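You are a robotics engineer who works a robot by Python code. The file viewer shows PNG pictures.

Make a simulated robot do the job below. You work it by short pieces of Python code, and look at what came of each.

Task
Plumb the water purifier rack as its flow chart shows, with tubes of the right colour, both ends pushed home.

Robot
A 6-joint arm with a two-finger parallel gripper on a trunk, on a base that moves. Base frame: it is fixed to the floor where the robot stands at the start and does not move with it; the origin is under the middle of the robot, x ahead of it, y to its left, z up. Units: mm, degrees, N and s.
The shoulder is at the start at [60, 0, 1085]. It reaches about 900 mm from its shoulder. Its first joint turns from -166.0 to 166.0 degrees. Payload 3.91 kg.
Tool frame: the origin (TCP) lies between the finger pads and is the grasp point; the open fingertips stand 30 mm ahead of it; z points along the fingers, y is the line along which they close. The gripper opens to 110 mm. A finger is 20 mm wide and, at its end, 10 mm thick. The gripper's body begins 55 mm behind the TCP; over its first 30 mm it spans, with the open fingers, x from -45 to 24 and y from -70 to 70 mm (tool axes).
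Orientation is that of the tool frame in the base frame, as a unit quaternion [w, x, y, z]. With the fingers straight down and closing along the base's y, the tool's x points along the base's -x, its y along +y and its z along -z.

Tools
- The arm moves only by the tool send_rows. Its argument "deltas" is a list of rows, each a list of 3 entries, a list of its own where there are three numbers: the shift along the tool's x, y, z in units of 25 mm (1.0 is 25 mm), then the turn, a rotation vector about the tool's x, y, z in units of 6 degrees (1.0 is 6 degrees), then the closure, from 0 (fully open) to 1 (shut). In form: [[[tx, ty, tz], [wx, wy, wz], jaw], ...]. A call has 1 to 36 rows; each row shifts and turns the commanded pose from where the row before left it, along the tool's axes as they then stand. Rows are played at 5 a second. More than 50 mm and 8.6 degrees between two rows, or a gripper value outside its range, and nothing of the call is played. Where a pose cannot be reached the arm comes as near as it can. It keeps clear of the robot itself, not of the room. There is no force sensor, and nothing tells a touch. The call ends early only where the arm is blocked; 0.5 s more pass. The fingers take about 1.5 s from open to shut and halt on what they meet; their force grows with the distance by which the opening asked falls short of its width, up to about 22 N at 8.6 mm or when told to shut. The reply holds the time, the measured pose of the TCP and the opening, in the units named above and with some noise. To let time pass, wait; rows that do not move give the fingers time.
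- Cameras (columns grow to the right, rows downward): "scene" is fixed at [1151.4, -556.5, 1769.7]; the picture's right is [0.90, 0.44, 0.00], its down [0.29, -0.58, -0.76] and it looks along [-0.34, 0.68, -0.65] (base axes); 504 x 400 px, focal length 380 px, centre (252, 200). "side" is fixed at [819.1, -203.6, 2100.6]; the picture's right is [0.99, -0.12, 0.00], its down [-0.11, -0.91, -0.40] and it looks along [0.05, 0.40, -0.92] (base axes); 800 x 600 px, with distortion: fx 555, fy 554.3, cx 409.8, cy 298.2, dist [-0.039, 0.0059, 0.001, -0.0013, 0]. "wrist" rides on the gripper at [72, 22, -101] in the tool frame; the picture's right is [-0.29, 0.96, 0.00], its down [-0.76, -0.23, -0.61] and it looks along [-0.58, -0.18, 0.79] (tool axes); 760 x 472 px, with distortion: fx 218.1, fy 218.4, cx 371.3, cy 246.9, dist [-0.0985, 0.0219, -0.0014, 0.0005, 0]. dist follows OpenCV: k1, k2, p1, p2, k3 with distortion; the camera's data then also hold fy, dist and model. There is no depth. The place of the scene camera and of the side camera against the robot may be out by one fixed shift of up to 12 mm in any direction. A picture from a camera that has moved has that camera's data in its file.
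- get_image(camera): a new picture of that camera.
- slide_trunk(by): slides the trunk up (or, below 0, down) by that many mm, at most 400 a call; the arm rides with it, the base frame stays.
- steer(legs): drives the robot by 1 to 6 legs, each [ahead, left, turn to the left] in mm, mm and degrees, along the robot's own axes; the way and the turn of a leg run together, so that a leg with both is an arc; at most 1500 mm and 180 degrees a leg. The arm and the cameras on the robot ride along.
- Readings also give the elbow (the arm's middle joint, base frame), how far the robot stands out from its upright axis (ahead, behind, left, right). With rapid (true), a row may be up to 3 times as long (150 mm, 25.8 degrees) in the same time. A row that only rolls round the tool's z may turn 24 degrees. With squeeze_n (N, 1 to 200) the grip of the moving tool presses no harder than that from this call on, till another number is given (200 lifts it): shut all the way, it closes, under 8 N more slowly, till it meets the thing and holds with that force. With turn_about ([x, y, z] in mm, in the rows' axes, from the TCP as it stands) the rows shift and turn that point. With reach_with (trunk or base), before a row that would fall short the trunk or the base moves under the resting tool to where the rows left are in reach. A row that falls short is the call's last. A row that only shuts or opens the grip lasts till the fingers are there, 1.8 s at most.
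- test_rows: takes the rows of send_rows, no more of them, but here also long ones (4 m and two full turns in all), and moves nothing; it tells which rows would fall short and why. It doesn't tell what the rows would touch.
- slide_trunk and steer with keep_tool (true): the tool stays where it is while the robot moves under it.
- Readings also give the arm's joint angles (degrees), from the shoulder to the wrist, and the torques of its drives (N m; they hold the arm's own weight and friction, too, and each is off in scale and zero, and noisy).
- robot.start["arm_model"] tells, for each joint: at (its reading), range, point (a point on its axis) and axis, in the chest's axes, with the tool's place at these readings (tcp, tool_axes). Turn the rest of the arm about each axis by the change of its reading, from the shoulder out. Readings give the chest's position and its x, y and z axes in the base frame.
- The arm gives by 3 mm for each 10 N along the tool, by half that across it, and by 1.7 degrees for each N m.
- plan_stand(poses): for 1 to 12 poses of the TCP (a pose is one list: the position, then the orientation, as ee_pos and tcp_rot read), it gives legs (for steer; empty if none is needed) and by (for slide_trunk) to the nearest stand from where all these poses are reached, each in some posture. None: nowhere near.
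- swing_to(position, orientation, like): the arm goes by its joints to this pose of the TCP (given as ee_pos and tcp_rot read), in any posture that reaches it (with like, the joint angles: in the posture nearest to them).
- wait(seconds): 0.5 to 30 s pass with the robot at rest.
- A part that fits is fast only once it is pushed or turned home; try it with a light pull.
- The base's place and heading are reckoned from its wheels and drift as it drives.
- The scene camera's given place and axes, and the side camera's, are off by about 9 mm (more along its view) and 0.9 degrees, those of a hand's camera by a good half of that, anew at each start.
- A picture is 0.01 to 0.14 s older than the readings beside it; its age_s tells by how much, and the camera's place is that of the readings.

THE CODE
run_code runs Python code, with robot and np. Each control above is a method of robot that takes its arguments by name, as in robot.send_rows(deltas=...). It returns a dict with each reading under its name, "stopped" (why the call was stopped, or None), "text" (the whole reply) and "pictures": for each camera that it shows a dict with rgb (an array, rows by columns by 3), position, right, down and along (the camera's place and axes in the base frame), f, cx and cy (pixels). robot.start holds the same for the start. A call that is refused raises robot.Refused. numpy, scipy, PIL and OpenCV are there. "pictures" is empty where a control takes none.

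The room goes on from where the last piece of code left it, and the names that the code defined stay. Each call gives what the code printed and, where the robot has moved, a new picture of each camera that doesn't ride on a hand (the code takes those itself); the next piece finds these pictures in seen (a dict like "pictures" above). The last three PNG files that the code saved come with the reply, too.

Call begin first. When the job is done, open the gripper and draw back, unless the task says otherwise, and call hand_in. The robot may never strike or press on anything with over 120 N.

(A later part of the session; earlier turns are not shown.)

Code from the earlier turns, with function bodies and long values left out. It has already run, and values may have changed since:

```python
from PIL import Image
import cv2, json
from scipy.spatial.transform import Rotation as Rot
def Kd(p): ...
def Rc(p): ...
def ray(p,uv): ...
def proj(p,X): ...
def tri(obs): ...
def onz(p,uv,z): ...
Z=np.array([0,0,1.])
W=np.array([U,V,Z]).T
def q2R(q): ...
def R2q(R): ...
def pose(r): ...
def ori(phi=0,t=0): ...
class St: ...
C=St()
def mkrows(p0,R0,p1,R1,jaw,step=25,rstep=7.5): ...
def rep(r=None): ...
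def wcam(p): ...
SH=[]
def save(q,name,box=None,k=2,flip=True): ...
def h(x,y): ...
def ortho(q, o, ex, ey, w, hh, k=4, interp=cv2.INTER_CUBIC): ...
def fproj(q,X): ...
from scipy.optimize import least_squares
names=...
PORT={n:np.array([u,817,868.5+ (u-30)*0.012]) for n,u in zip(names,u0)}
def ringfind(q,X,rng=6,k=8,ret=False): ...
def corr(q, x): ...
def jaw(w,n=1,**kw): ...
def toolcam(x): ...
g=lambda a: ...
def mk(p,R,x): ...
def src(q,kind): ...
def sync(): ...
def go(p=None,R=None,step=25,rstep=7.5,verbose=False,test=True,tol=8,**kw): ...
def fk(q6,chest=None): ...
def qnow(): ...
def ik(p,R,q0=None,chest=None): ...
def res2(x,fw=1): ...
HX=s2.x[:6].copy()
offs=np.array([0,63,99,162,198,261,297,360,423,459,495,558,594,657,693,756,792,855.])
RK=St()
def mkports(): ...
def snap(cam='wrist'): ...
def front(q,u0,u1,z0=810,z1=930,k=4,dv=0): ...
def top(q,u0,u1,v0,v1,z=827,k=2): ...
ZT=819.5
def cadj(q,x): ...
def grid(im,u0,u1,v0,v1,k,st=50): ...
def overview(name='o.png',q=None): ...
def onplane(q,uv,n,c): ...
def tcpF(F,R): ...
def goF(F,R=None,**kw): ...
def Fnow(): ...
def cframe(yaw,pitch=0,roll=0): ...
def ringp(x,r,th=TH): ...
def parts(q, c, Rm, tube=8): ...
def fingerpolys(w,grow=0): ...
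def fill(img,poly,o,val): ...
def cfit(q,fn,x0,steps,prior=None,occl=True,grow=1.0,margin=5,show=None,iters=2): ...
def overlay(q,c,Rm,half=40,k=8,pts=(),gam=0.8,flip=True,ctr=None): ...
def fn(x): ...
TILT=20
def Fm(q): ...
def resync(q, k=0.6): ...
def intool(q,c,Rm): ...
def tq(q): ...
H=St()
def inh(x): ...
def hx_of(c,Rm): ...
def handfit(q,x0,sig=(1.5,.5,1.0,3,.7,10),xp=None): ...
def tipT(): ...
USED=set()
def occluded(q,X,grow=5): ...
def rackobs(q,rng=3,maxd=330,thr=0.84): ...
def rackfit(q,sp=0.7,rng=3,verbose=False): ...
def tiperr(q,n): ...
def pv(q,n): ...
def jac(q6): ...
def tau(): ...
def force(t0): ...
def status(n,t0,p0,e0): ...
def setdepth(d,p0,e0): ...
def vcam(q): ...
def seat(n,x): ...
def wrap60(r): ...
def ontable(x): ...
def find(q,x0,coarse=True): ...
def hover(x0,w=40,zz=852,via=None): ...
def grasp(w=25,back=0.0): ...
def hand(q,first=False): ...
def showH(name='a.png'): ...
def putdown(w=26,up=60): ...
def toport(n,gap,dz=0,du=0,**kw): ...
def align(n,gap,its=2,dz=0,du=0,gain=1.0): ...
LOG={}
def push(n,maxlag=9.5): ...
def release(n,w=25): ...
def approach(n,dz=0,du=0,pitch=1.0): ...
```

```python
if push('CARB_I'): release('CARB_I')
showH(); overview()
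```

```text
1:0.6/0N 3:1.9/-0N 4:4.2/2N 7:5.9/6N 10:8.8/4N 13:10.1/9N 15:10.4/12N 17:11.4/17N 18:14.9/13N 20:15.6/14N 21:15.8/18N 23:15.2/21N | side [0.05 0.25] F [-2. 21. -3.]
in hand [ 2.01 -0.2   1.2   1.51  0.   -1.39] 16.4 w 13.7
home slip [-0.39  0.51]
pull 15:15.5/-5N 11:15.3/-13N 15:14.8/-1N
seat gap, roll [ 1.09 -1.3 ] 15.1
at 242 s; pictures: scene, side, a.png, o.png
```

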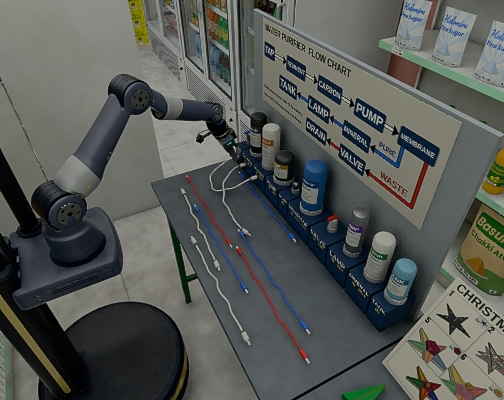

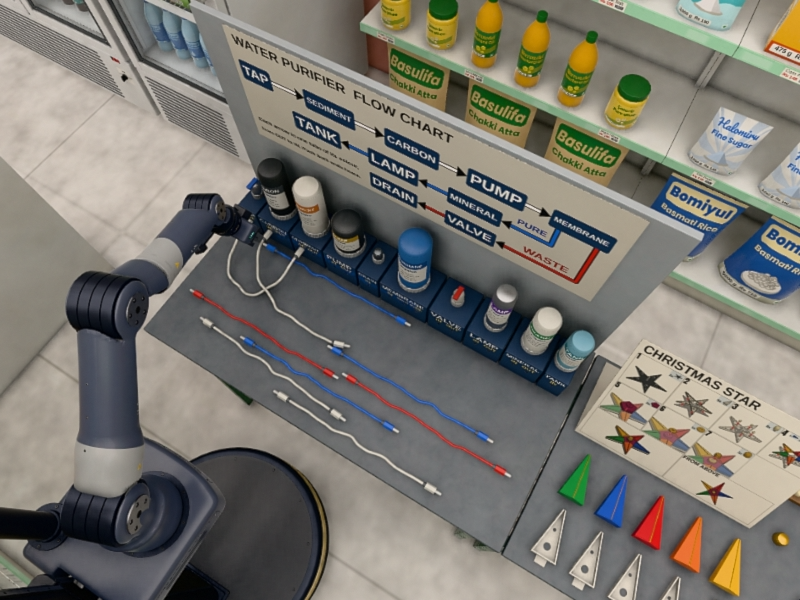

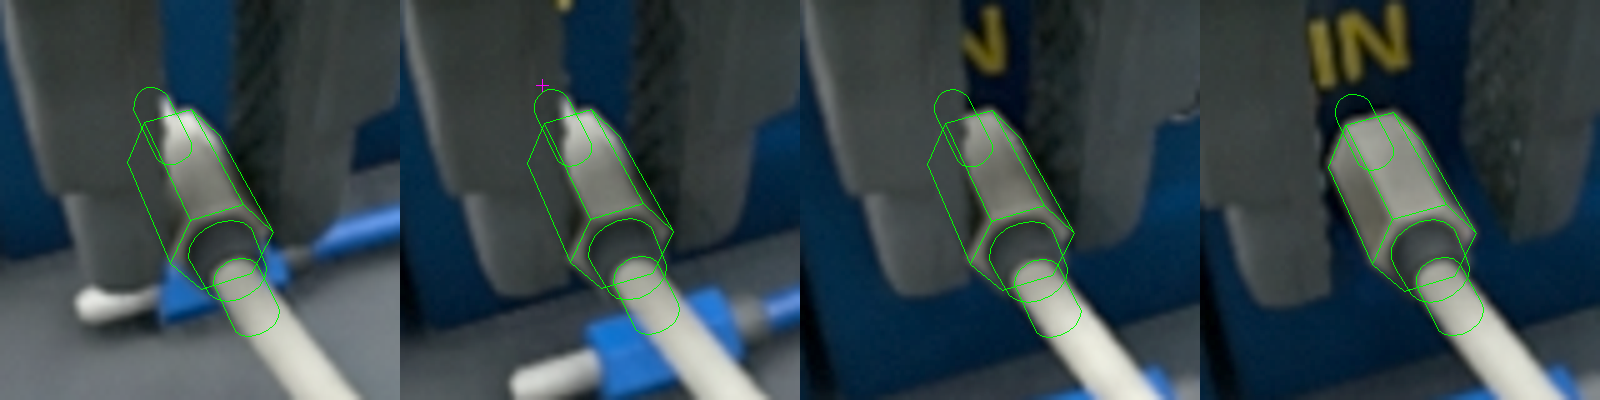

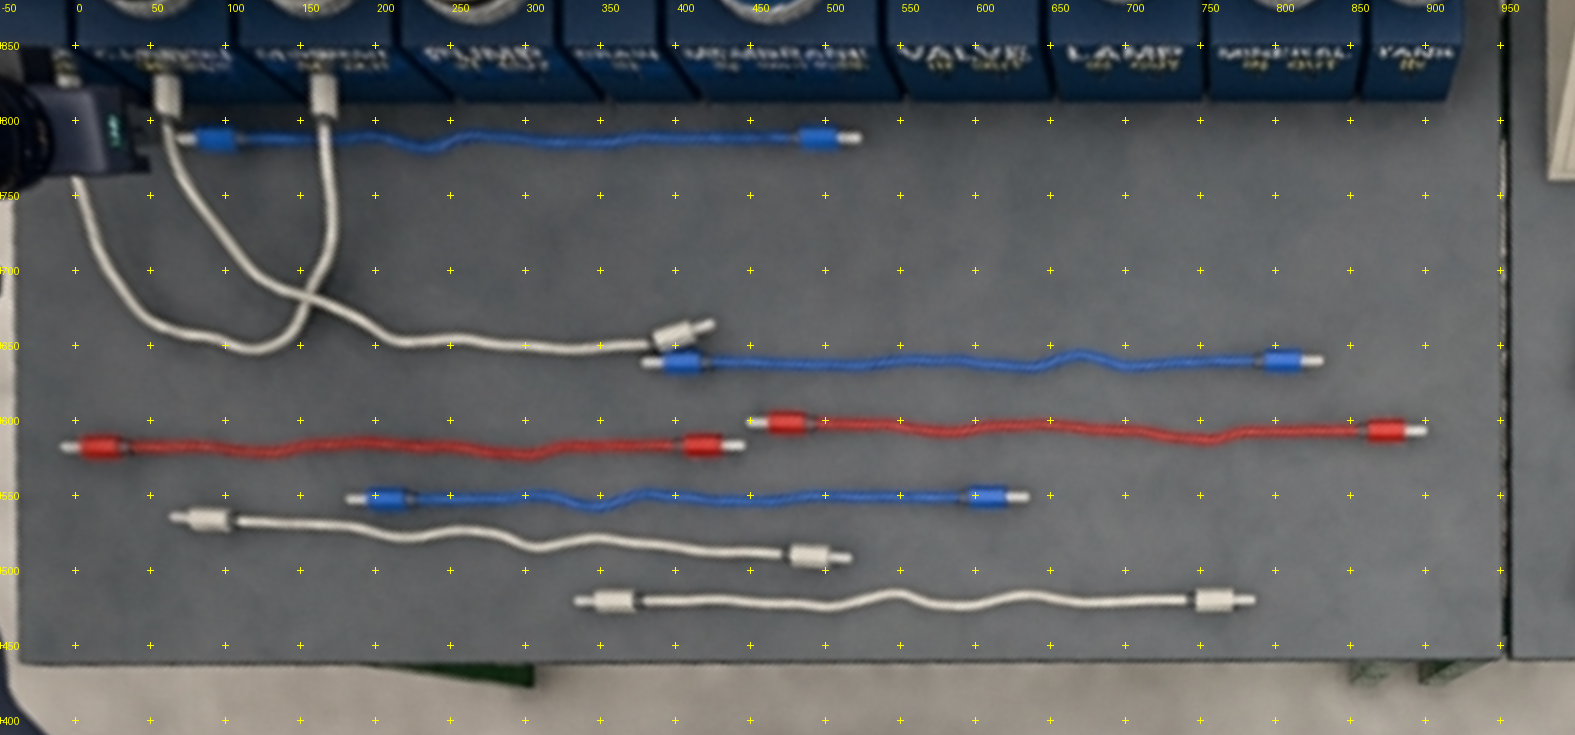

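```python
def shove(p,yaw,dst,yaw2=None,t=8,w=26,wc=8,lift=0):
    R=ori(yaw,t); fz=ZT+1.0+10*np.sin(np.radians(t))
    jaw(w); goF([p[0],p[1],900],R); goF([p[0],p[1],845],R,step=15); go(); q=snap(); resync(q); H.im=[overlay(q,np.array([p[0],p[1],ZT+3.2]),None,k=5,pts=[[p[0],p[1],ZT+3.2]])]
    goF([p[0],p[1],fz],R,step=6); go(); q=snap(); print('down',Fm(q),fz)
    if Fm(q)[2]>fz+2.2: goF([p[0],p[1],860]); raise RuntimeError('finger is on something')
    print('w',jaw(wc))
    goF([dst[0],dst[1],fz+lift],ori(yaw if yaw2 is None else yaw2,t),step=8,rstep=4)
    if lift: goF([dst[0],dst[1],fz])
    jaw(w); go(C.p+[0,0,60],step=15)
goF([250,700,930],ori(-50,10))
shove([348,649],-90,[345,705],-80)
goF([250,660,930],ori(-70,TILT)); overview()
```

```text
down [347.05 648.72 822.27] 821.8917310096007
w 7.7
at 256 s; pictures: scene, side, o.png
```

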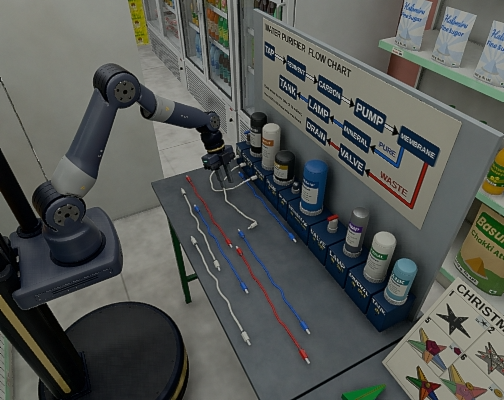

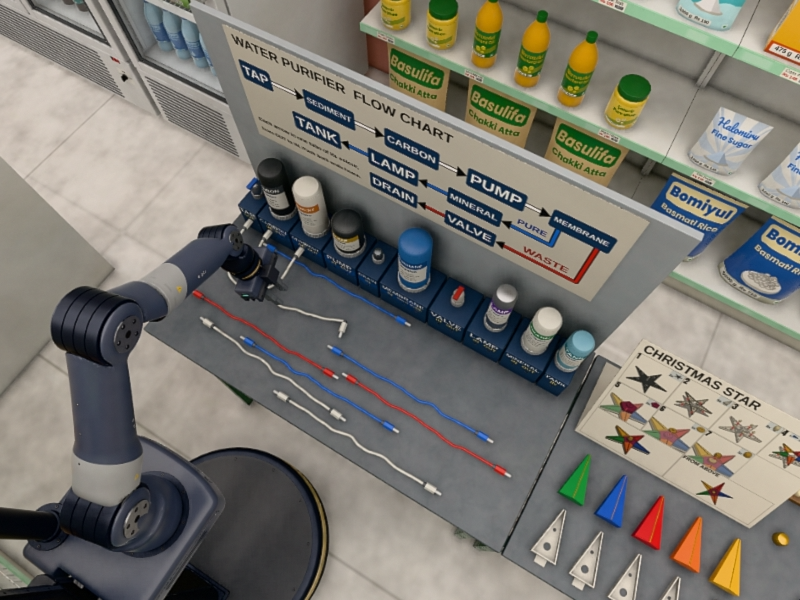

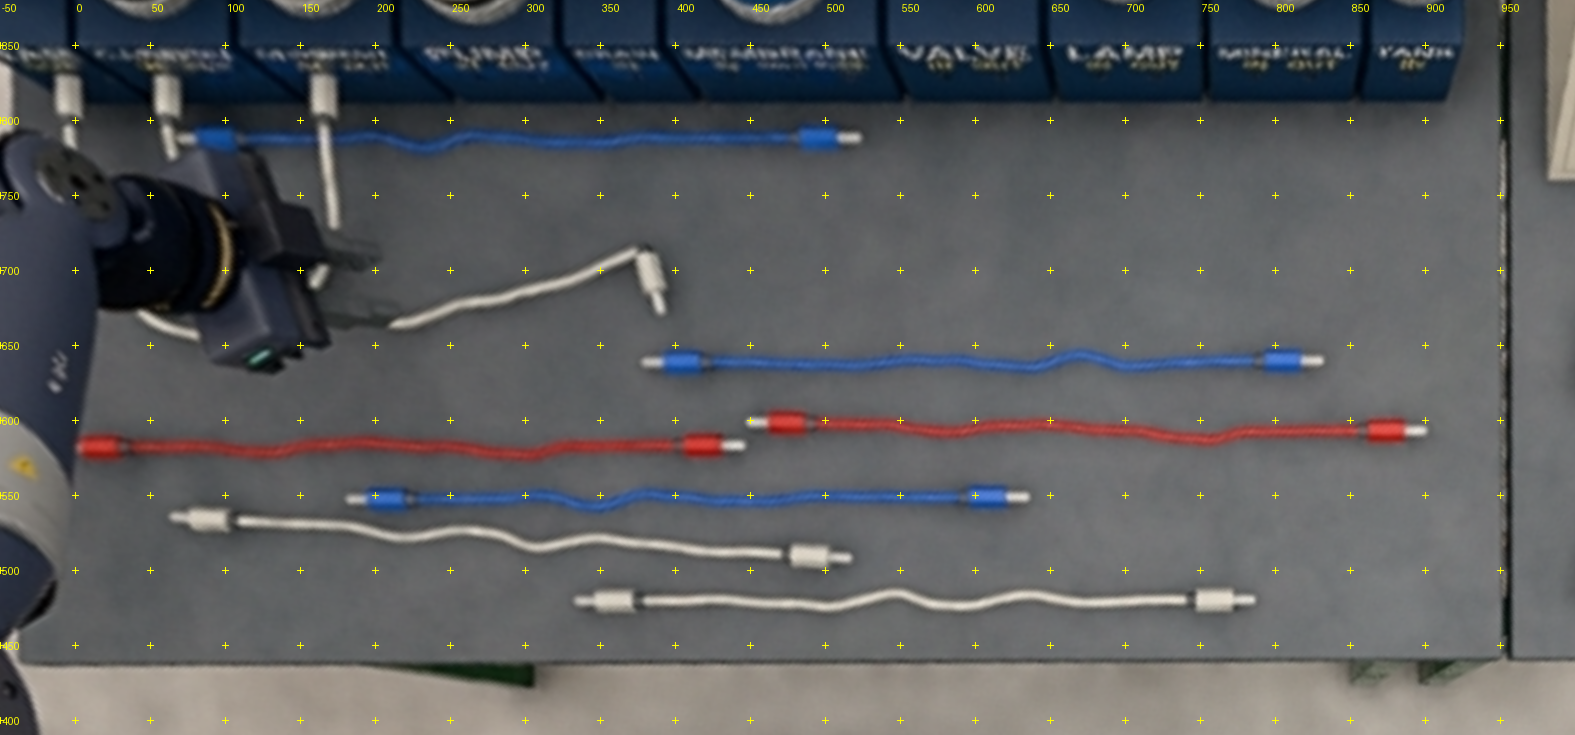

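```python
jaw(40); goF([330,670,900],ori(-20,10)); goF([384,695,855],ori(20,10)); go(); q=snap(); resync(q)
x,rms=find(q,[383.5,698,-162]); print(x,rms)
Image.fromarray(overlay(q,*ontable(x))).save('a.png'); save(q,'b.png',k=1.5)
```

```text
[ 383.    696.54 -164.05    0.99] 22.274284613733215
at 260 s; pictures: scene, side, a.png, b.png
```

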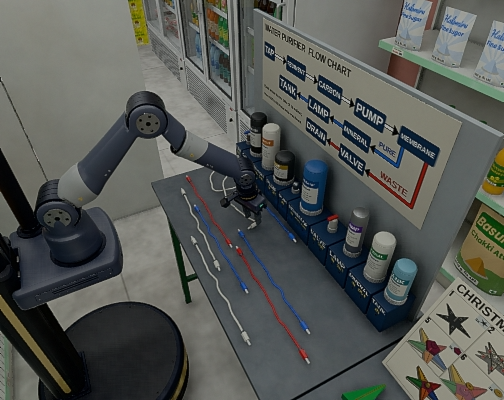

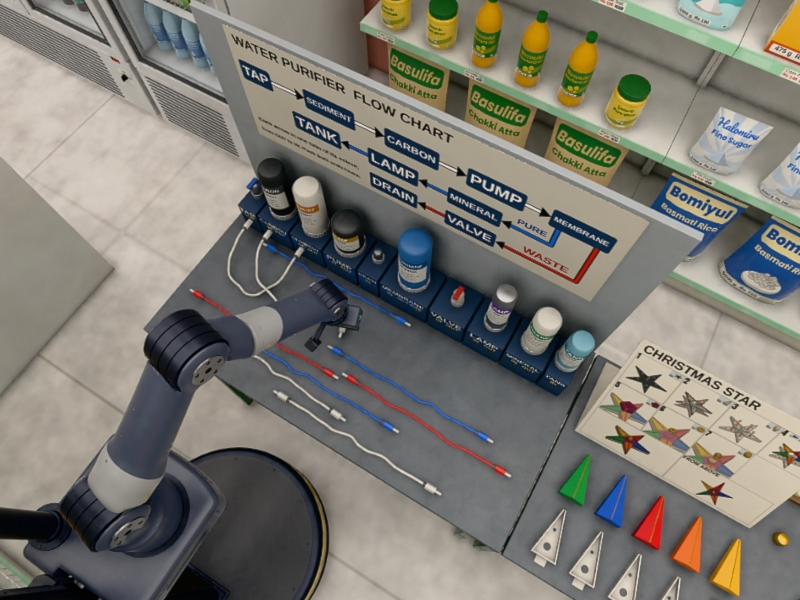

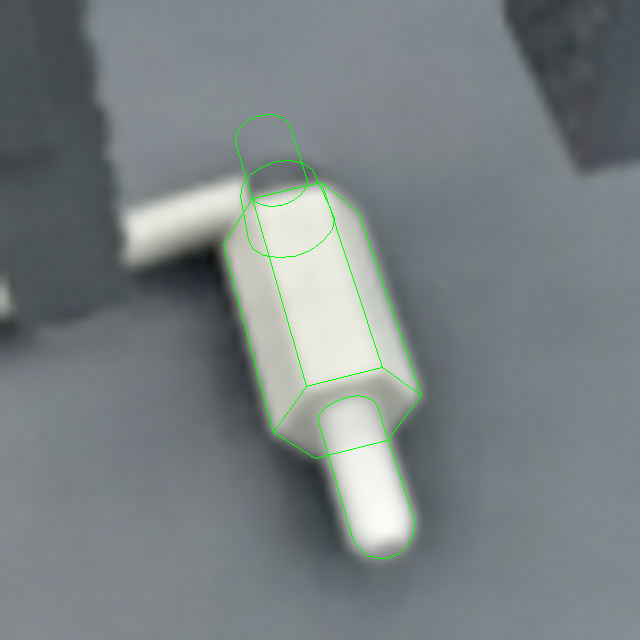

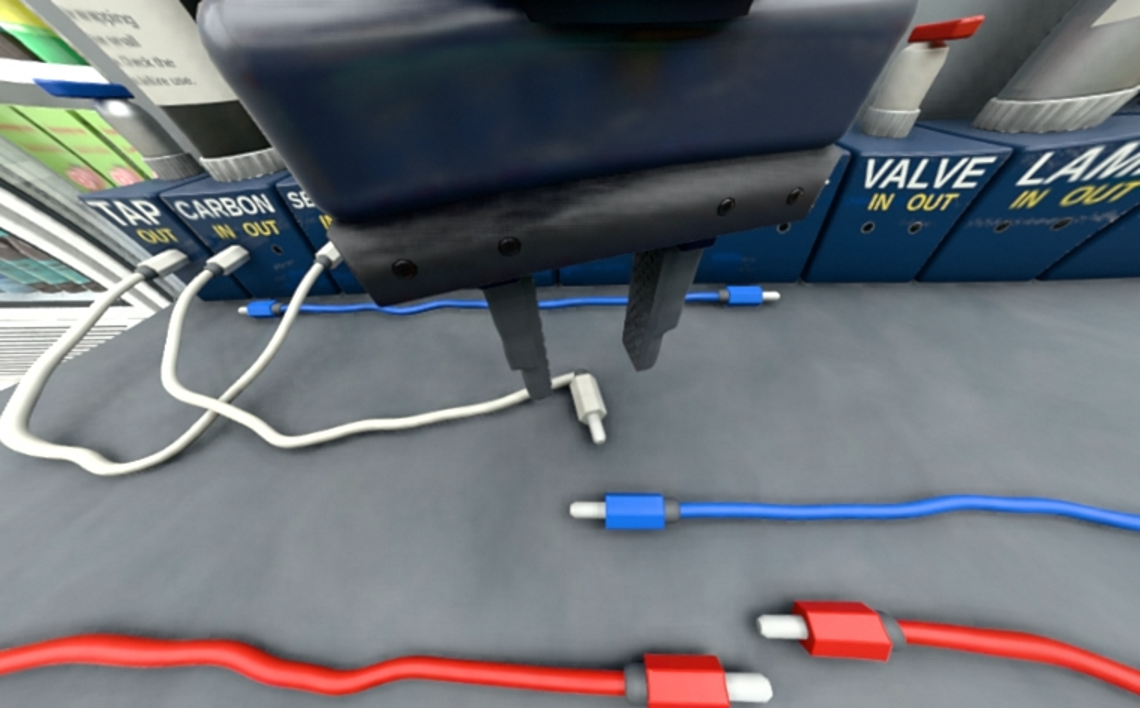

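```python
def swivel(x,newyaw,rev=True,t=10,shift=(0,0),off=3):
    d=cframe(x[2])[:,0]; fz=ZT+1.0+10*np.sin(np.radians(t)); c=np.array([x[0],x[1],fz]); neck=c-d*18
    ty=lambda y:((y+180+180)%360-180) if rev else y
    jaw(25); goF(c+d*off+[0,0,14],ori(ty(x[2]),t),step=8); goF(c+d*off,step=5); go(); q=snap(); print('down',Fm(q),fz)
    print('w',jaw(9)); goF(Fnow()+[0,0,3])
    ys=np.linspace(x[2],newyaw,5)[1:]
    for i,y in enumerate(ys):
        goF(neck+np.r_[shift,0]*(i+1)/4+cframe(y)[:,0]*(18+off)+[0,0,3],ori(ty(y),t),rstep=6)
    goF(Fnow()-[0,0,2.6]); jaw(25); go(C.p+[0,0,45],step=15)
    return np.r_[(neck+np.r_[shift,0]+cframe(newyaw)[:,0]*18)[:2],newyaw]
xn=swivel(x,-68,shift=(0,-8)); print(xn)
goF([xn[0],xn[1]-10,880],ori(10,10))
hover(xn); showH()
```

```text
down [384.89 692.93 823.11] 822.2364817766693
w 14.0
[394.74 712.59 -68.  ]
hover fit [395.38 712.28 -67.97  -3.96] 17.5 q [  3.2  58.6  68.5 -25.6  47.   82.5]
at 279 s; pictures: scene, side, a.png
```

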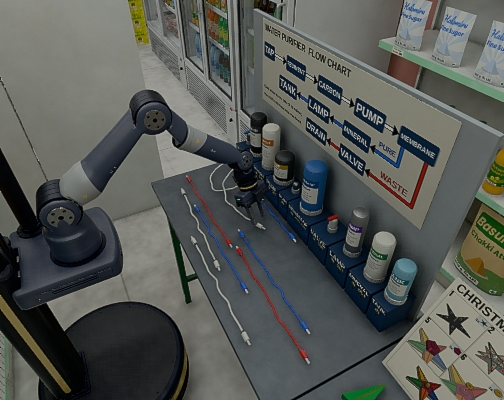

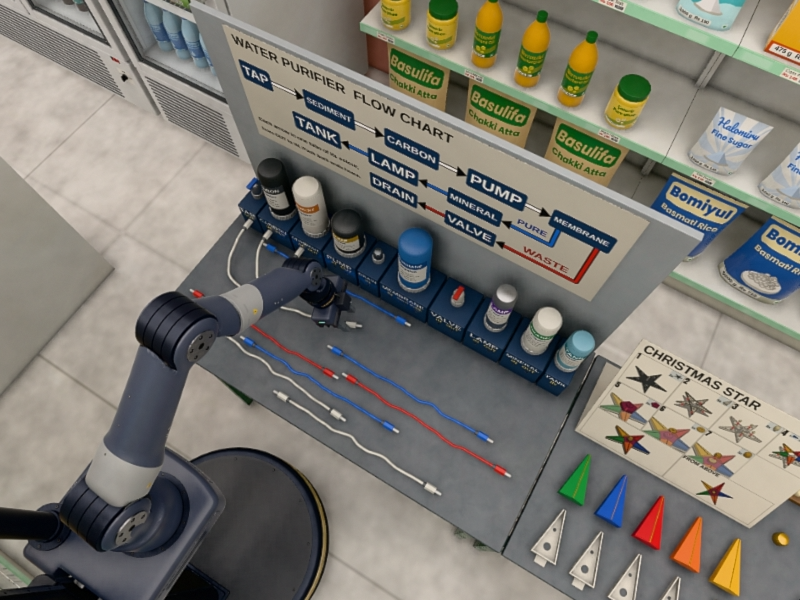

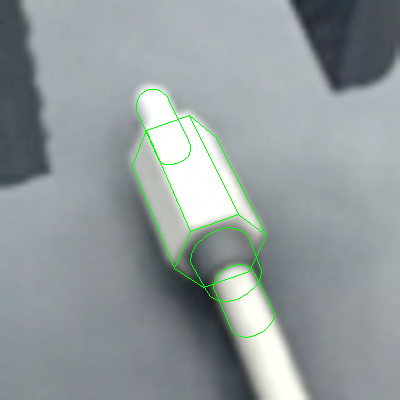

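```python
grasp(25)
goF([350,715,880],ori(-45,TILT),step=12,rstep=5); goF([265,735,890],ori(-10,TILT),step=12,rstep=5)
approach('SED_O')
if push('SED_O'): release('SED_O')
showH(); overview()
```

```text
low fit [394.36 712.3  -68.08  -1.4 ] 19.8 F [394.57 711.81 823.54] pre [-0.02  0.54  2.55  0.    0.   -1.4 ]
width 13.8
in hand [ 0.28 -0.2   2.55  2.58  0.    0.27] 17.7 w 13.8
in hand [ 0.5  -0.2   2.55  4.67  0.    2.32] 20.4 w 13.8
rackfit ['CARB_O', 'PUMP_I', 'PUMP_O', 'DRAIN', 'MEM_I'] [-0.32 -0.57  0.17] [-0.    0.02  0.02] res px 0.06
ready SED_O [-0.38 -4.17 -0.28]
1:0.5/0N 2:2.4/1N 5:3.8/2N 7:5.2/5N 10:8.4/4N 13:9.6/10N 15:10.4/13N 17:11.0/16N 19:14.5/13N 20:15.0/14N 21:15.0/18N 23:15.0/22N | side [0.31 0.7 ] F [-2. 22. -5.]
in hand [ 0.9  -0.2   2.55  4.94  0.    3.4 ] 15.7 w 13.8
home slip [0.4  3.94]
pull 15:15.0/-1N 11:14.8/-13N 15:14.8/-7N
seat gap, roll [ 0.8  -1.81] 20.0
at 310 s; pictures: scene, side, a.png, o.png
```

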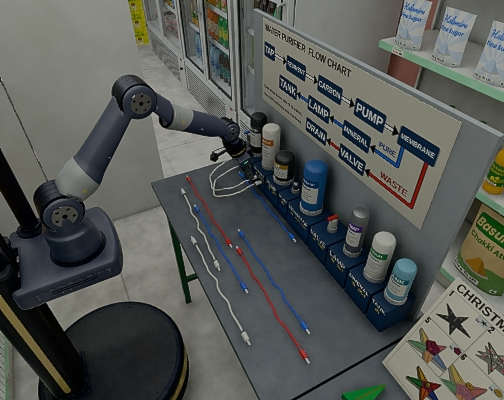

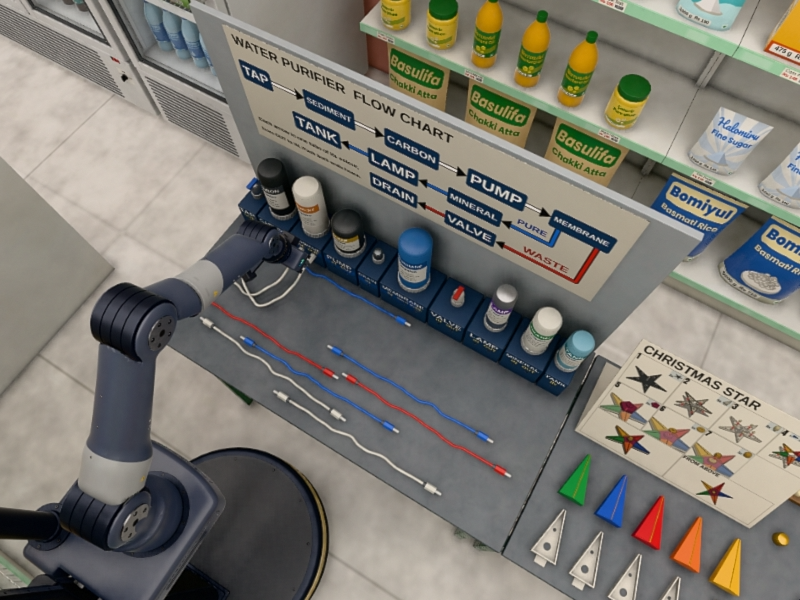

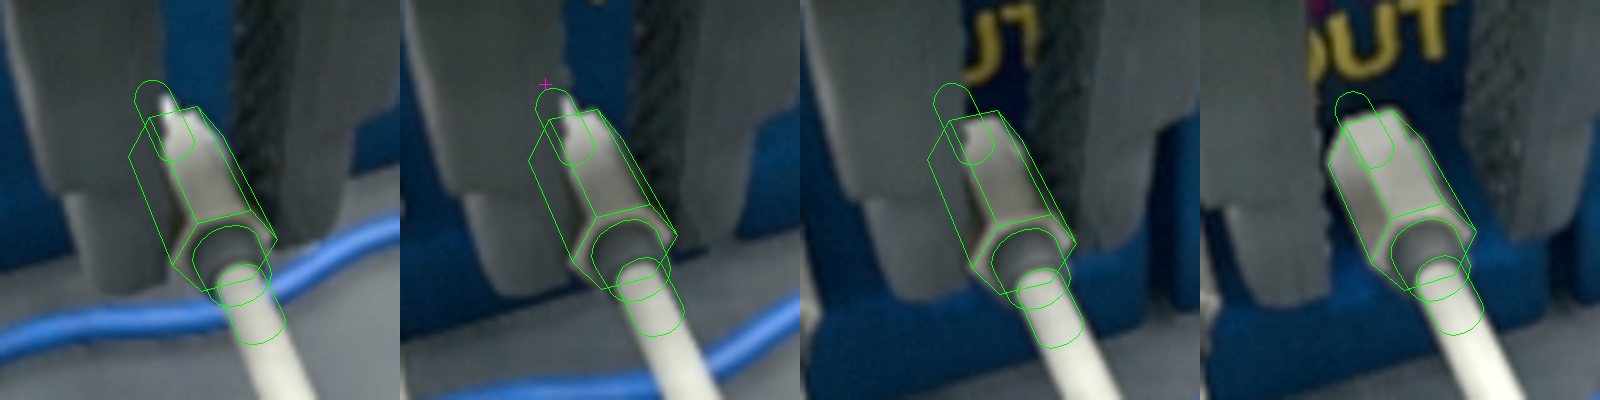

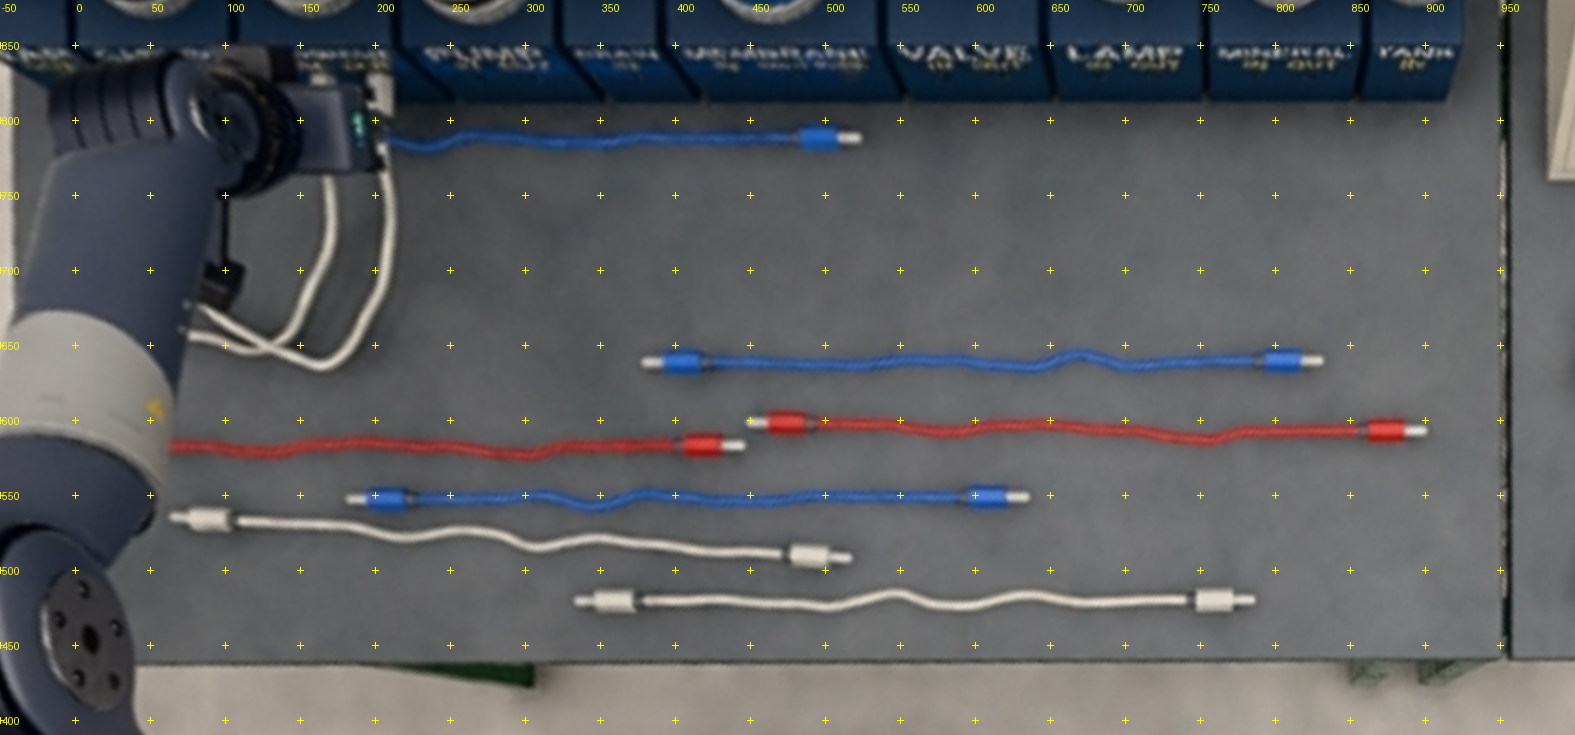

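```python
goF([330,600,960],ori(0,10))
r=robot.steer(legs=[[50,-180,0]]); C.last=r; sync(); print(r['stopped'],r['robot x, y, heading'],W.T@np.r_[r['robot x, y, heading'][:2],0]); rep()
jaw(110)
RV=[]
for F,R in [([480,735,880],ori(0,20)),([380,735,905],ori(0,20)),([600,735,880],ori(0,20)),([720,735,880],ori(0,20)),([850,735,880],ori(0,20)),([790,720,880],ori(15,15)),([650,720,880],ori(-15,15))]:
    goF([F[0],F[1],max(F[2],905)],R); goF(F,R); go(); q=snap(); resync(q); RV.append(q); print(qnow())
Image.fromarray(np.vstack([front(RV[i],250,930,k=2.2) for i in (0,2,3,4,5)])).save('a.png')
```

```text
None [460.5, -187.3, 53.9] [479.82 130.07   0.  ]
t 314.2 pos [508.22 648.89 990.8 ] err [0. 0. 0.] rot err [0. 0. 0.] w 24.8 q [5.2, 31.7, 0.0, 93.2, 1.1, 45.2, -4.8]
[ 1.3 46.4 87.7  0.2 25.9 -0.3]
[-10.7  44.9  84.9  -7.9  30.8  18. ]
[ 15.7  48.3  83.9  10.4  28.8 -22.8]
[ 28.6  53.1  73.8  15.5  36.2 -38.6]
[ 39.5  62.3  54.7  16.6  48.3 -47.8]
[ 35.9  58.9  60.4  14.7  52.  -58.1]
[19.5 49.3 80.7  1.4 34.7 -4.5]
at 334 s; pictures: scene, side, a.png
```

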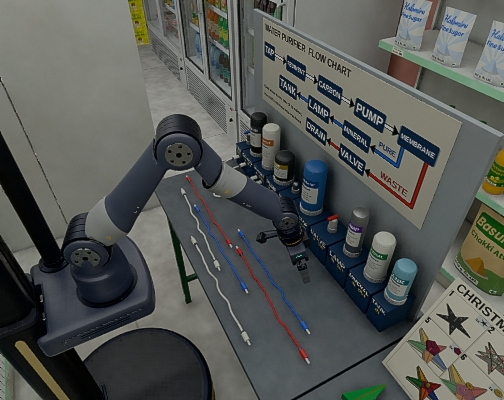

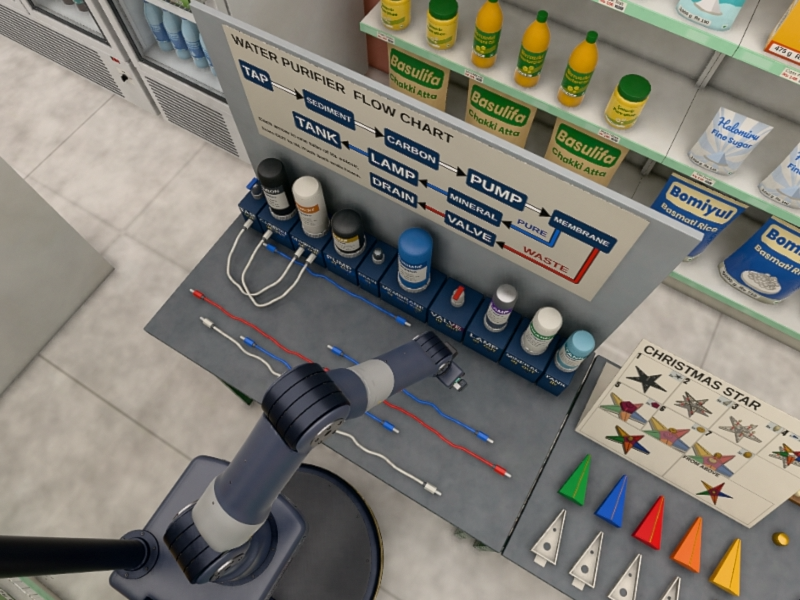

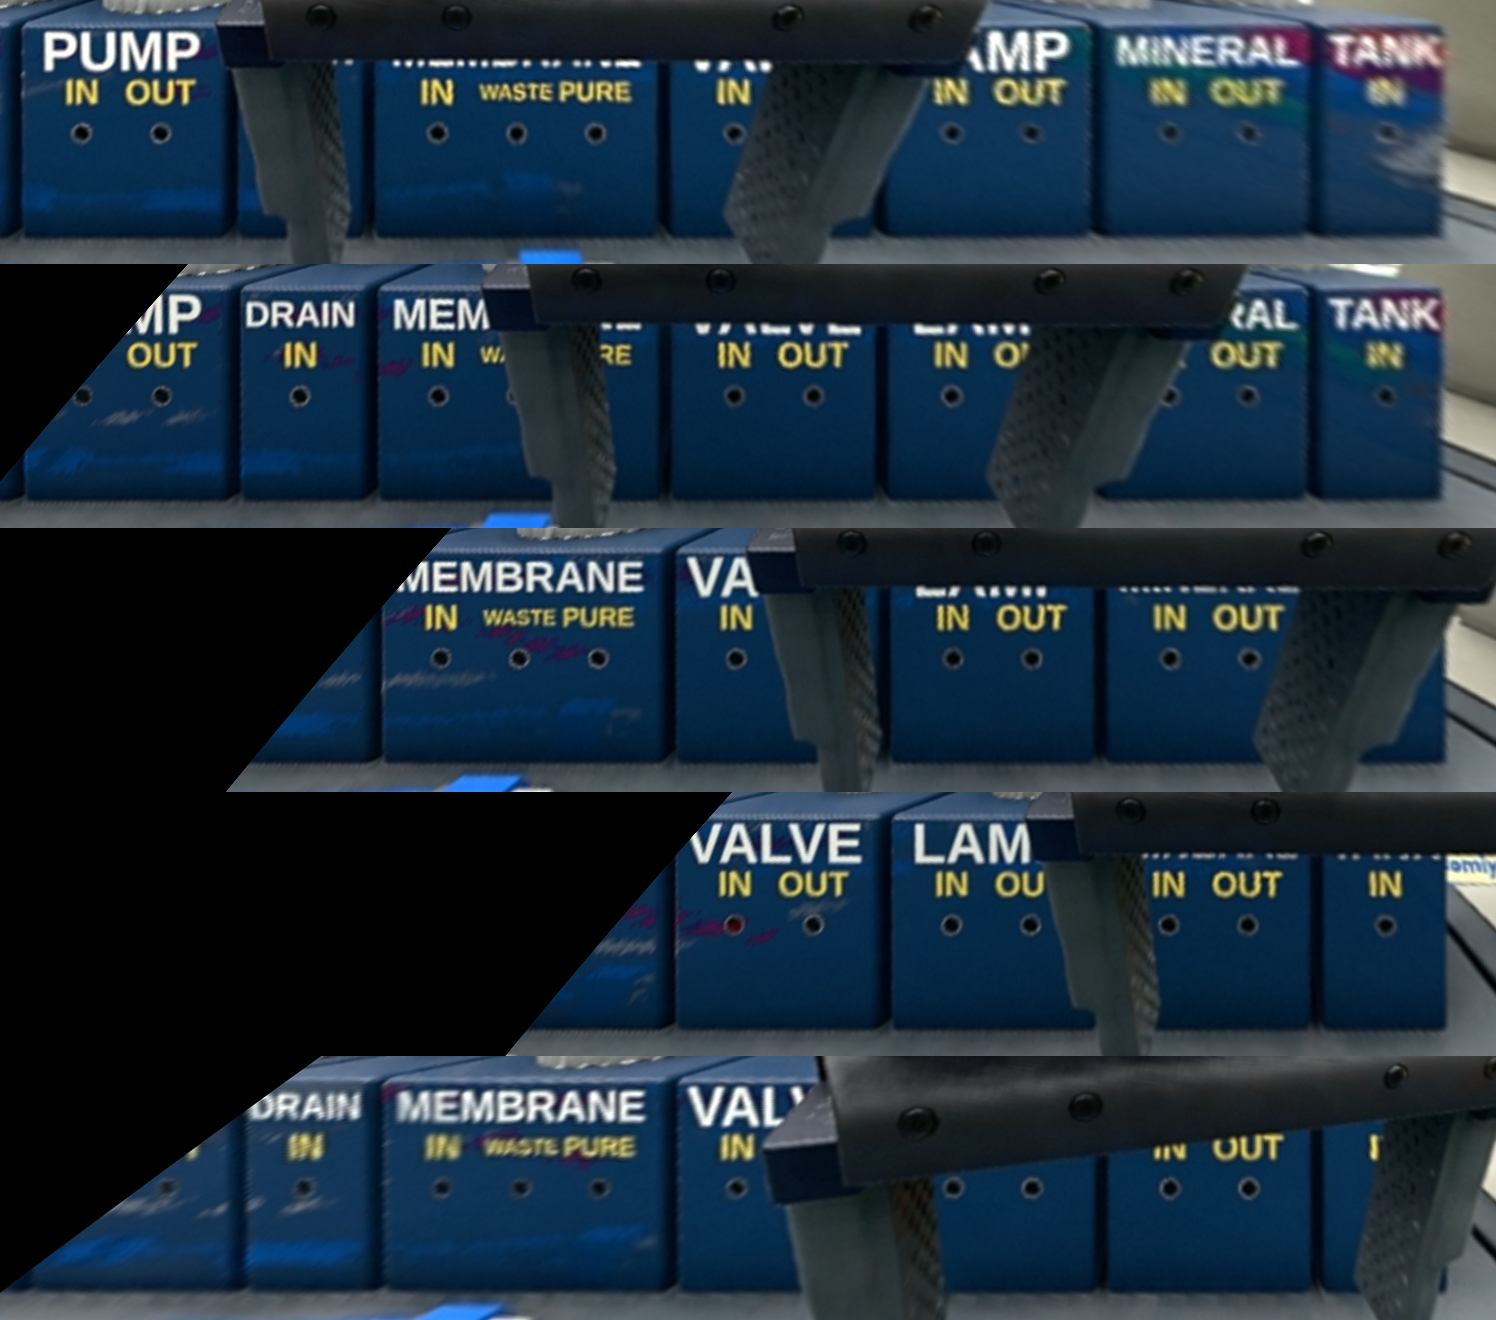

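```python
OB2=[rackobs(q,4) for q in RV]
def res3(x):
    o=x[:3];a=x[3];u=np.array([np.cos(a),np.sin(a),0]);d=x[4:].reshape(-1,6);out=[]
    for q,ob,dd in zip(RV,OB2,d):
        c=mk(q['P']+dd[:3],Rot.from_rotvec(dd[3:]).as_matrix()@q['R'],HX)
        out+= [(fproj(c,np.array([o+u*offs[names.index(n)] for n,_,_ in ob]))-np.array([b[1] for b in ob])).ravel()/.15,dd[:3]/.5,dd[3:]/.0012]
    return np.concatenate(out)
s4=least_squares(res3,np.r_[RK.o,RK.a,np.zeros(6*len(RV))],x_scale='jac',loss='soft_l1')
print([len(o) for o in OB2],s4.x[:3],np.degrees(s4.x[3]),s4.fun.std()); old=dict(PORT)
RK.o=s4.x[:3].copy();RK.a=s4.x[3];mkports(); print(PORT['CARB_O']-old['CARB_O'],PORT['TANK']-old['TANK'])
# label templates
def yellow(im): im=im.astype(np.float32); return np.clip((im[...,0]+im[...,1])/2-im[...,2],-10,None)
LAB={n:('WASTE' if n=='MEM_W' else 'PURE' if n=='MEM_P' else 'OUT' if n.endswith('_O') or n=='TAP' else 'IN') for n in names}
LW={'IN':11,'OUT':17,'WASTE':17,'PURE':17}; LK=4
def labpatch(q,n,m=0):
    hw=LW[LAB[n]]+m; hh=8+m
    return yellow(ortho(q,PORT[n]+Z*(18.5+hh)-RK.u*hw,RK.u,-Z,2*hw+1/LK,2*hh+1/LK,LK))
for q in RV: rackfit(q)
TP={'IN':(labpatch(vcam(RV[3]),'LAMP_I')+labpatch(vcam(RV[2]),'VAL_I'))/2,'OUT':(labpatch(vcam(RV[3]),'LAMP_O')+labpatch(vcam(RV[2]),'VAL_O'))/2,'WASTE':labpatch(vcam(RV[0]),'MEM_W'),'PURE':labpatch(vcam(RV[0]),'MEM_P')}
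def labobs(q,m=3,thr=0.88,maxd=300):
    ob=[]
    for n in names:
        X=PORT[n]+Z*18.5; uv=fproj(q,X)[0]; hw=LW[LAB[n]]-2
        if not(25<uv[0]<735 and 15<uv[1]<455) or np.linalg.norm(X-q['position'])>maxd or any(occluded(q,X+RK.u*a+Z*b,0.5) for a in (-hw,0,hw) for b in (-5,5)): continue
        sc=cv2.matchTemplate(labpatch(q,n,m),TP[LAB[n]],cv2.TM_CCOEFF_NORMED); _,mx,_,(x,y)=cv2.minMaxLoc(sc)
        if mx<thr or not(0<x<sc.shape[1]-1 and 0<y<sc.shape[0]-1): continue
        fx=x+0.5*(sc[y,x-1]-sc[y,x+1])/(sc[y,x-1]-2*mx+sc[y,x+1]-1e-9); fy=y+0.5*(sc[y-1,x]-sc[y+1,x])/(sc[y-1,x]-2*mx+sc[y+1,x]-1e-9)
        ob.append(('L'+n,fproj(q,X+RK.u*(fx/LK-m)-Z*(fy/LK-m))[0],X))
    return ob
def rackfit(q,sp=0.7,rng=3,verbose=False):
    ob=[(n,uv,PORT[n]) for n,uv,_ in rackobs(q,rng)]+labobs(q)
    if not ob: q['Pv'],q['Rv']=q['P'],q['R']; q['nob']=0; return q
    X=np.array([o[2] for o in ob]);uv=np.array([o[1] for o in ob])
    def f(x):
        c=mk(q['P']+x[:3],Rot.from_rotvec(x[3:]).as_matrix()@q['R'],HX)
        return np.r_[(fproj(c,X)-uv).ravel()/0.18,x[:3]/sp,x[3:]/0.0012]
    so=least_squares(f,np.zeros(6),x_scale=[1]*3+[.002]*3,loss='soft_l1')
    q['Pv']=q['P']+so.x[:3];q['Rv']=Rot.from_rotvec(so.x[3:]).as_matrix()@q['R'];q['nob']=len(ob)
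    if verbose: print('rackfit',len(ob),so.x[:3],'res px',(so.fun[:-6].std()*.18).round(2))
    return q
for q in RV: rackfit(q,verbose=True)
jaw(40); goF([720,680,900],ori(-50,TILT)); hover([806,640,-90]); grasp(25); showH()
```

```text
[6, 4, 5, 7, 7, 2, 4] [ 25.69 807.95 869.61] 0.2957769665990663 0.4654992775509322
[-0.51  0.94  0.06] [-0.51  0.49  0.06]
rackfit 11 [0.08 0.5  0.08] res px 0.08
rackfit 8 [-0.46 -0.25  0.67] res px 0.08
rackfit 10 [-0.    0.09 -0.26] res px 0.08
rackfit 12 [-0.33 -0.16 -0.77] res px 0.11
rackfit 11 [ 0.68 -0.13  0.32] res px 0.13
rackfit 2 [ 0.03 -0.29  0.07] res px 0.02
rackfit 7 [ 0.01 -0.56  0.03] res px 0.07
hover fit [799.91 639.73 -89.58  -2.9 ] 15.7 q [ 30.1  55.1  76.4 -26.6  41.5  79.9]
low fit [800.61 639.84 -89.29  -2.63] 16.7 F [799.04 640.09 824.53] pre [ 1.56 -0.27  1.63  0.    0.   -2.63]
width 13.9
in hand [ 0.59 -0.2   1.63 -0.66  0.   -0.99] 16.7 w 13.9
at 345 s; pictures: scene, side, a.png
```

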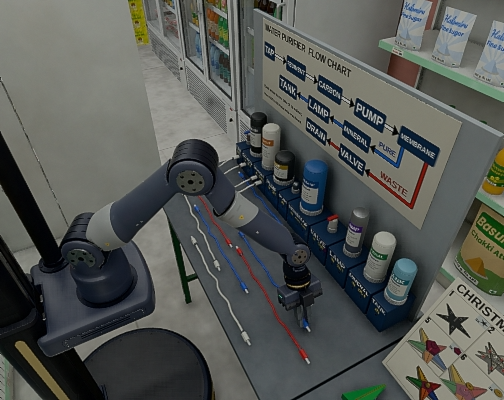

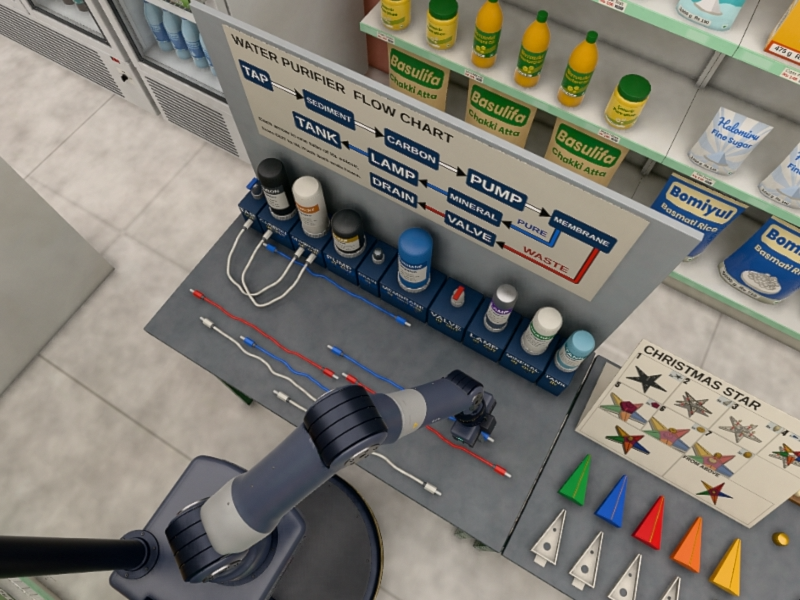

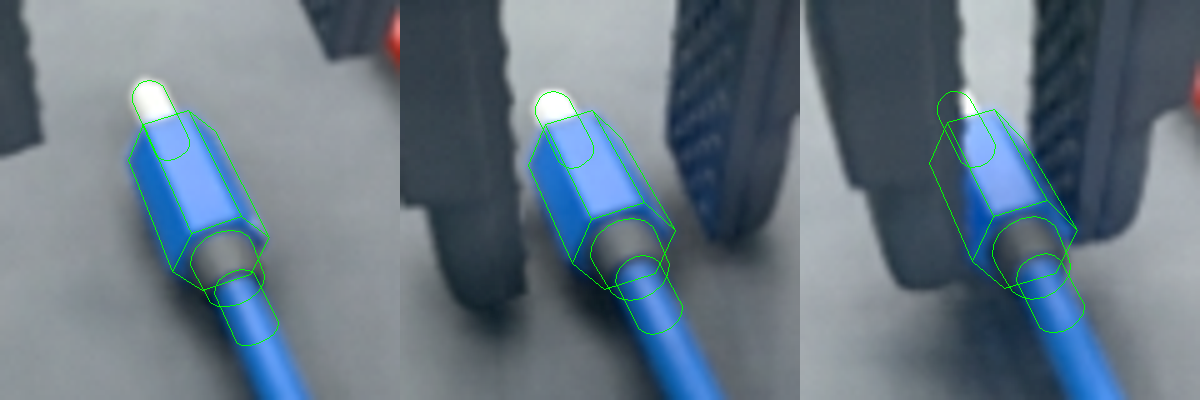

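```python
goF([800,690,865],ori(-80,TILT),step=12); goF([860,730,875],ori(-60,TILT),step=12,rstep=5)
approach('TANK')
if push('TANK'): release('TANK')
showH(); 
def clearview():
    goF([Fnow()[0],min(Fnow()[1],720),max(Fnow()[2],930)])
overview()
```

```text
in hand [ 1.08 -0.2   1.63  2.92  0.   -0.58] 13.0 w 13.9
rackfit 8 [ 0.21 -0.38  0.6 ] res px 0.13
ready TANK [-0.25 -4.28 -0.67]
0:0.1/0N 3:2.1/2N 5:4.0/2N 7:5.2/5N 10:8.6/4N 13:9.9/10N 15:10.7/13N 17:11.7/16N 18:14.4/12N 20:15.5/14N 22:15.5/17N 23:15.7/19N | side [0.2  0.05] F [ 4. 19. -3.]
in hand [ 0.96 -0.2   1.63  4.9   0.   -1.66] 9.6 w 13.9
home slip [-0.12  3.9 ]
pull 15:15.4/2N 12:15.4/-10N 15:15.6/-1N
seat gap, roll [ 1.2  -3.04] 11.6
at 373 s; pictures: scene, side, a.png, o.png
```

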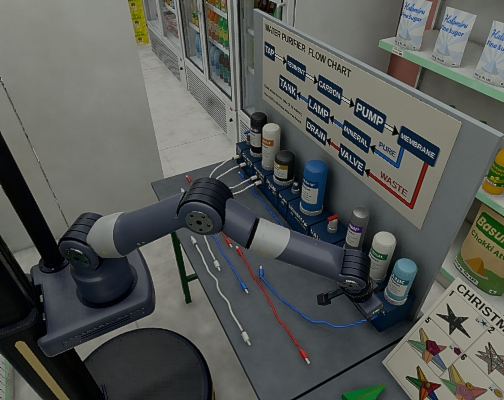

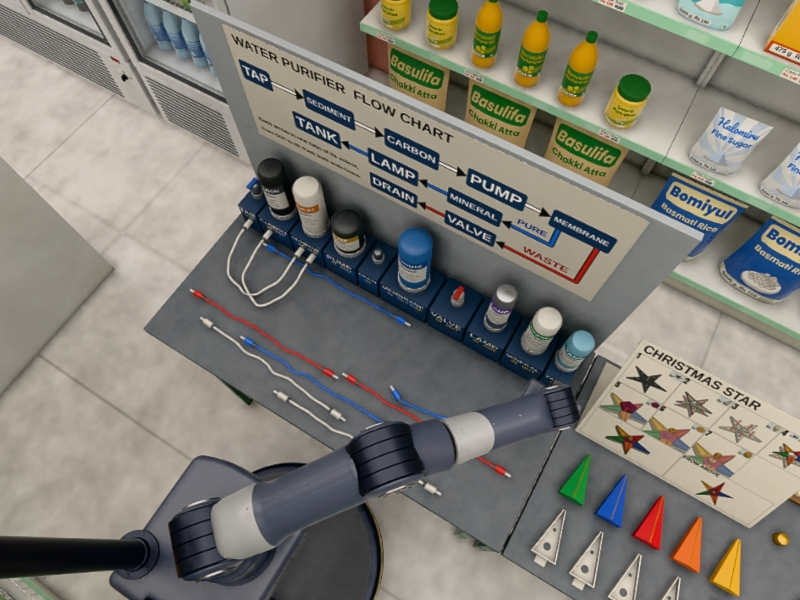

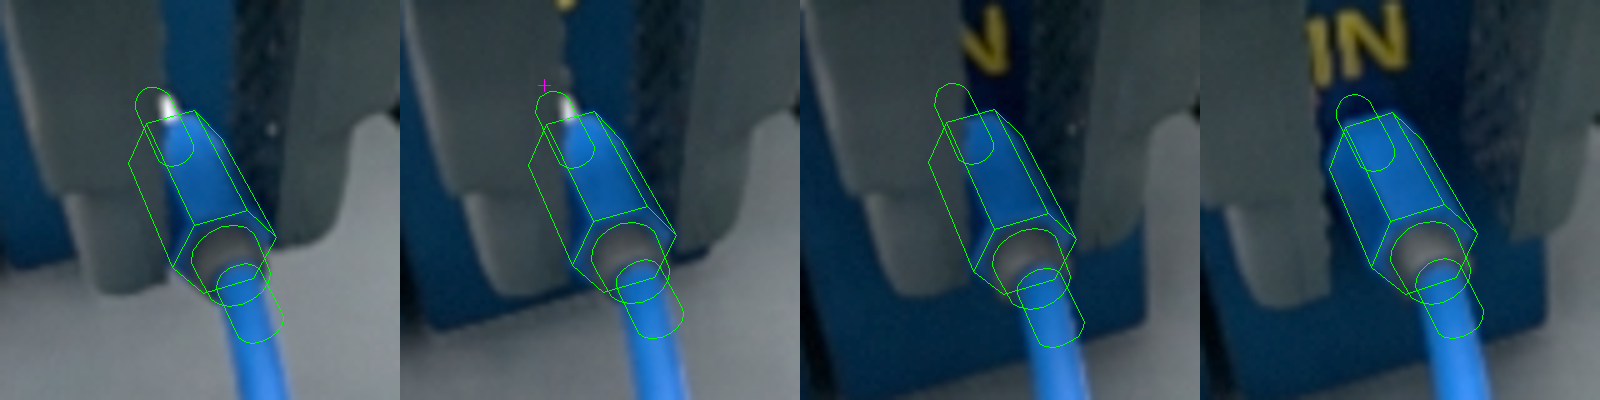

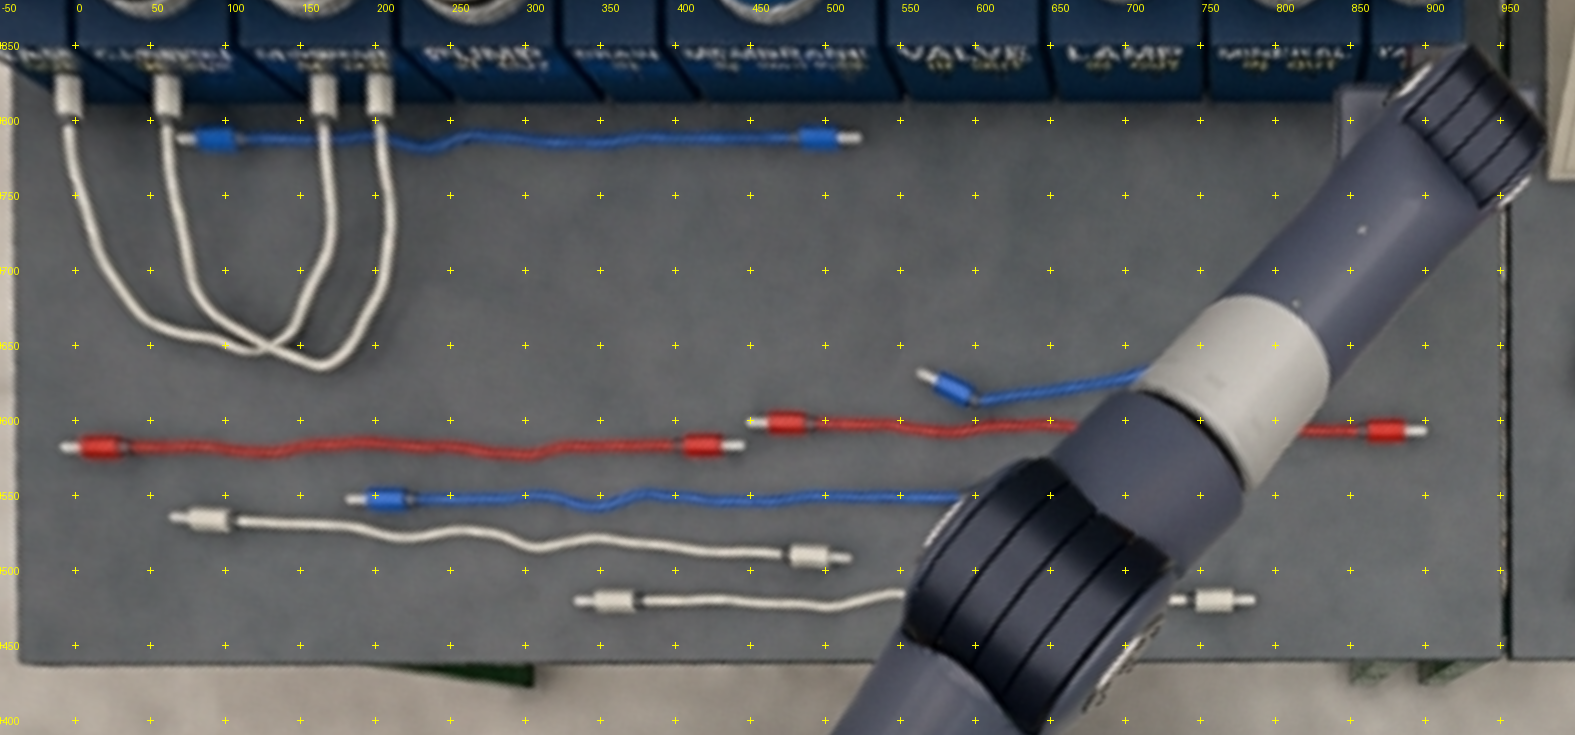

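```python
def foot(x,w,q=None,k=5,m=45):
    q=q or SH[-1]; im=top(q,x[0]-m,x[0]+m,x[1]-m,x[1]+m,ZT+3.2,k)
    Fr=cframe(x[2])
    for sy in (-1,1):
        P=np.array([np.r_[x[:2],0]+Fr@[a,sy*b,0] for a,b in ((-10.5,w/2),(9.4,w/2),(9.4,w/2+10),(-10.5,w/2+10))])
        cv2.polylines(im,[np.round(np.c_[(P[:,0]-x[0]+m)*k,(x[1]+m-P[:,1])*k]).astype(np.int32)],True,(255,255,0),1)
    return cv2.resize(im,(400,400))
goF([700,680,920],ori(40,TILT)); x=hover([584,622,63],w=60); H.im.append(foot(x,20)); showH()
```

```text
hover fit [583.59 622.16  67.44  -9.43] 18.5 q [  25.4   47.1   94.2   30.8   41.9 -111.2]
at 380 s; pictures: scene, side, a.png
```

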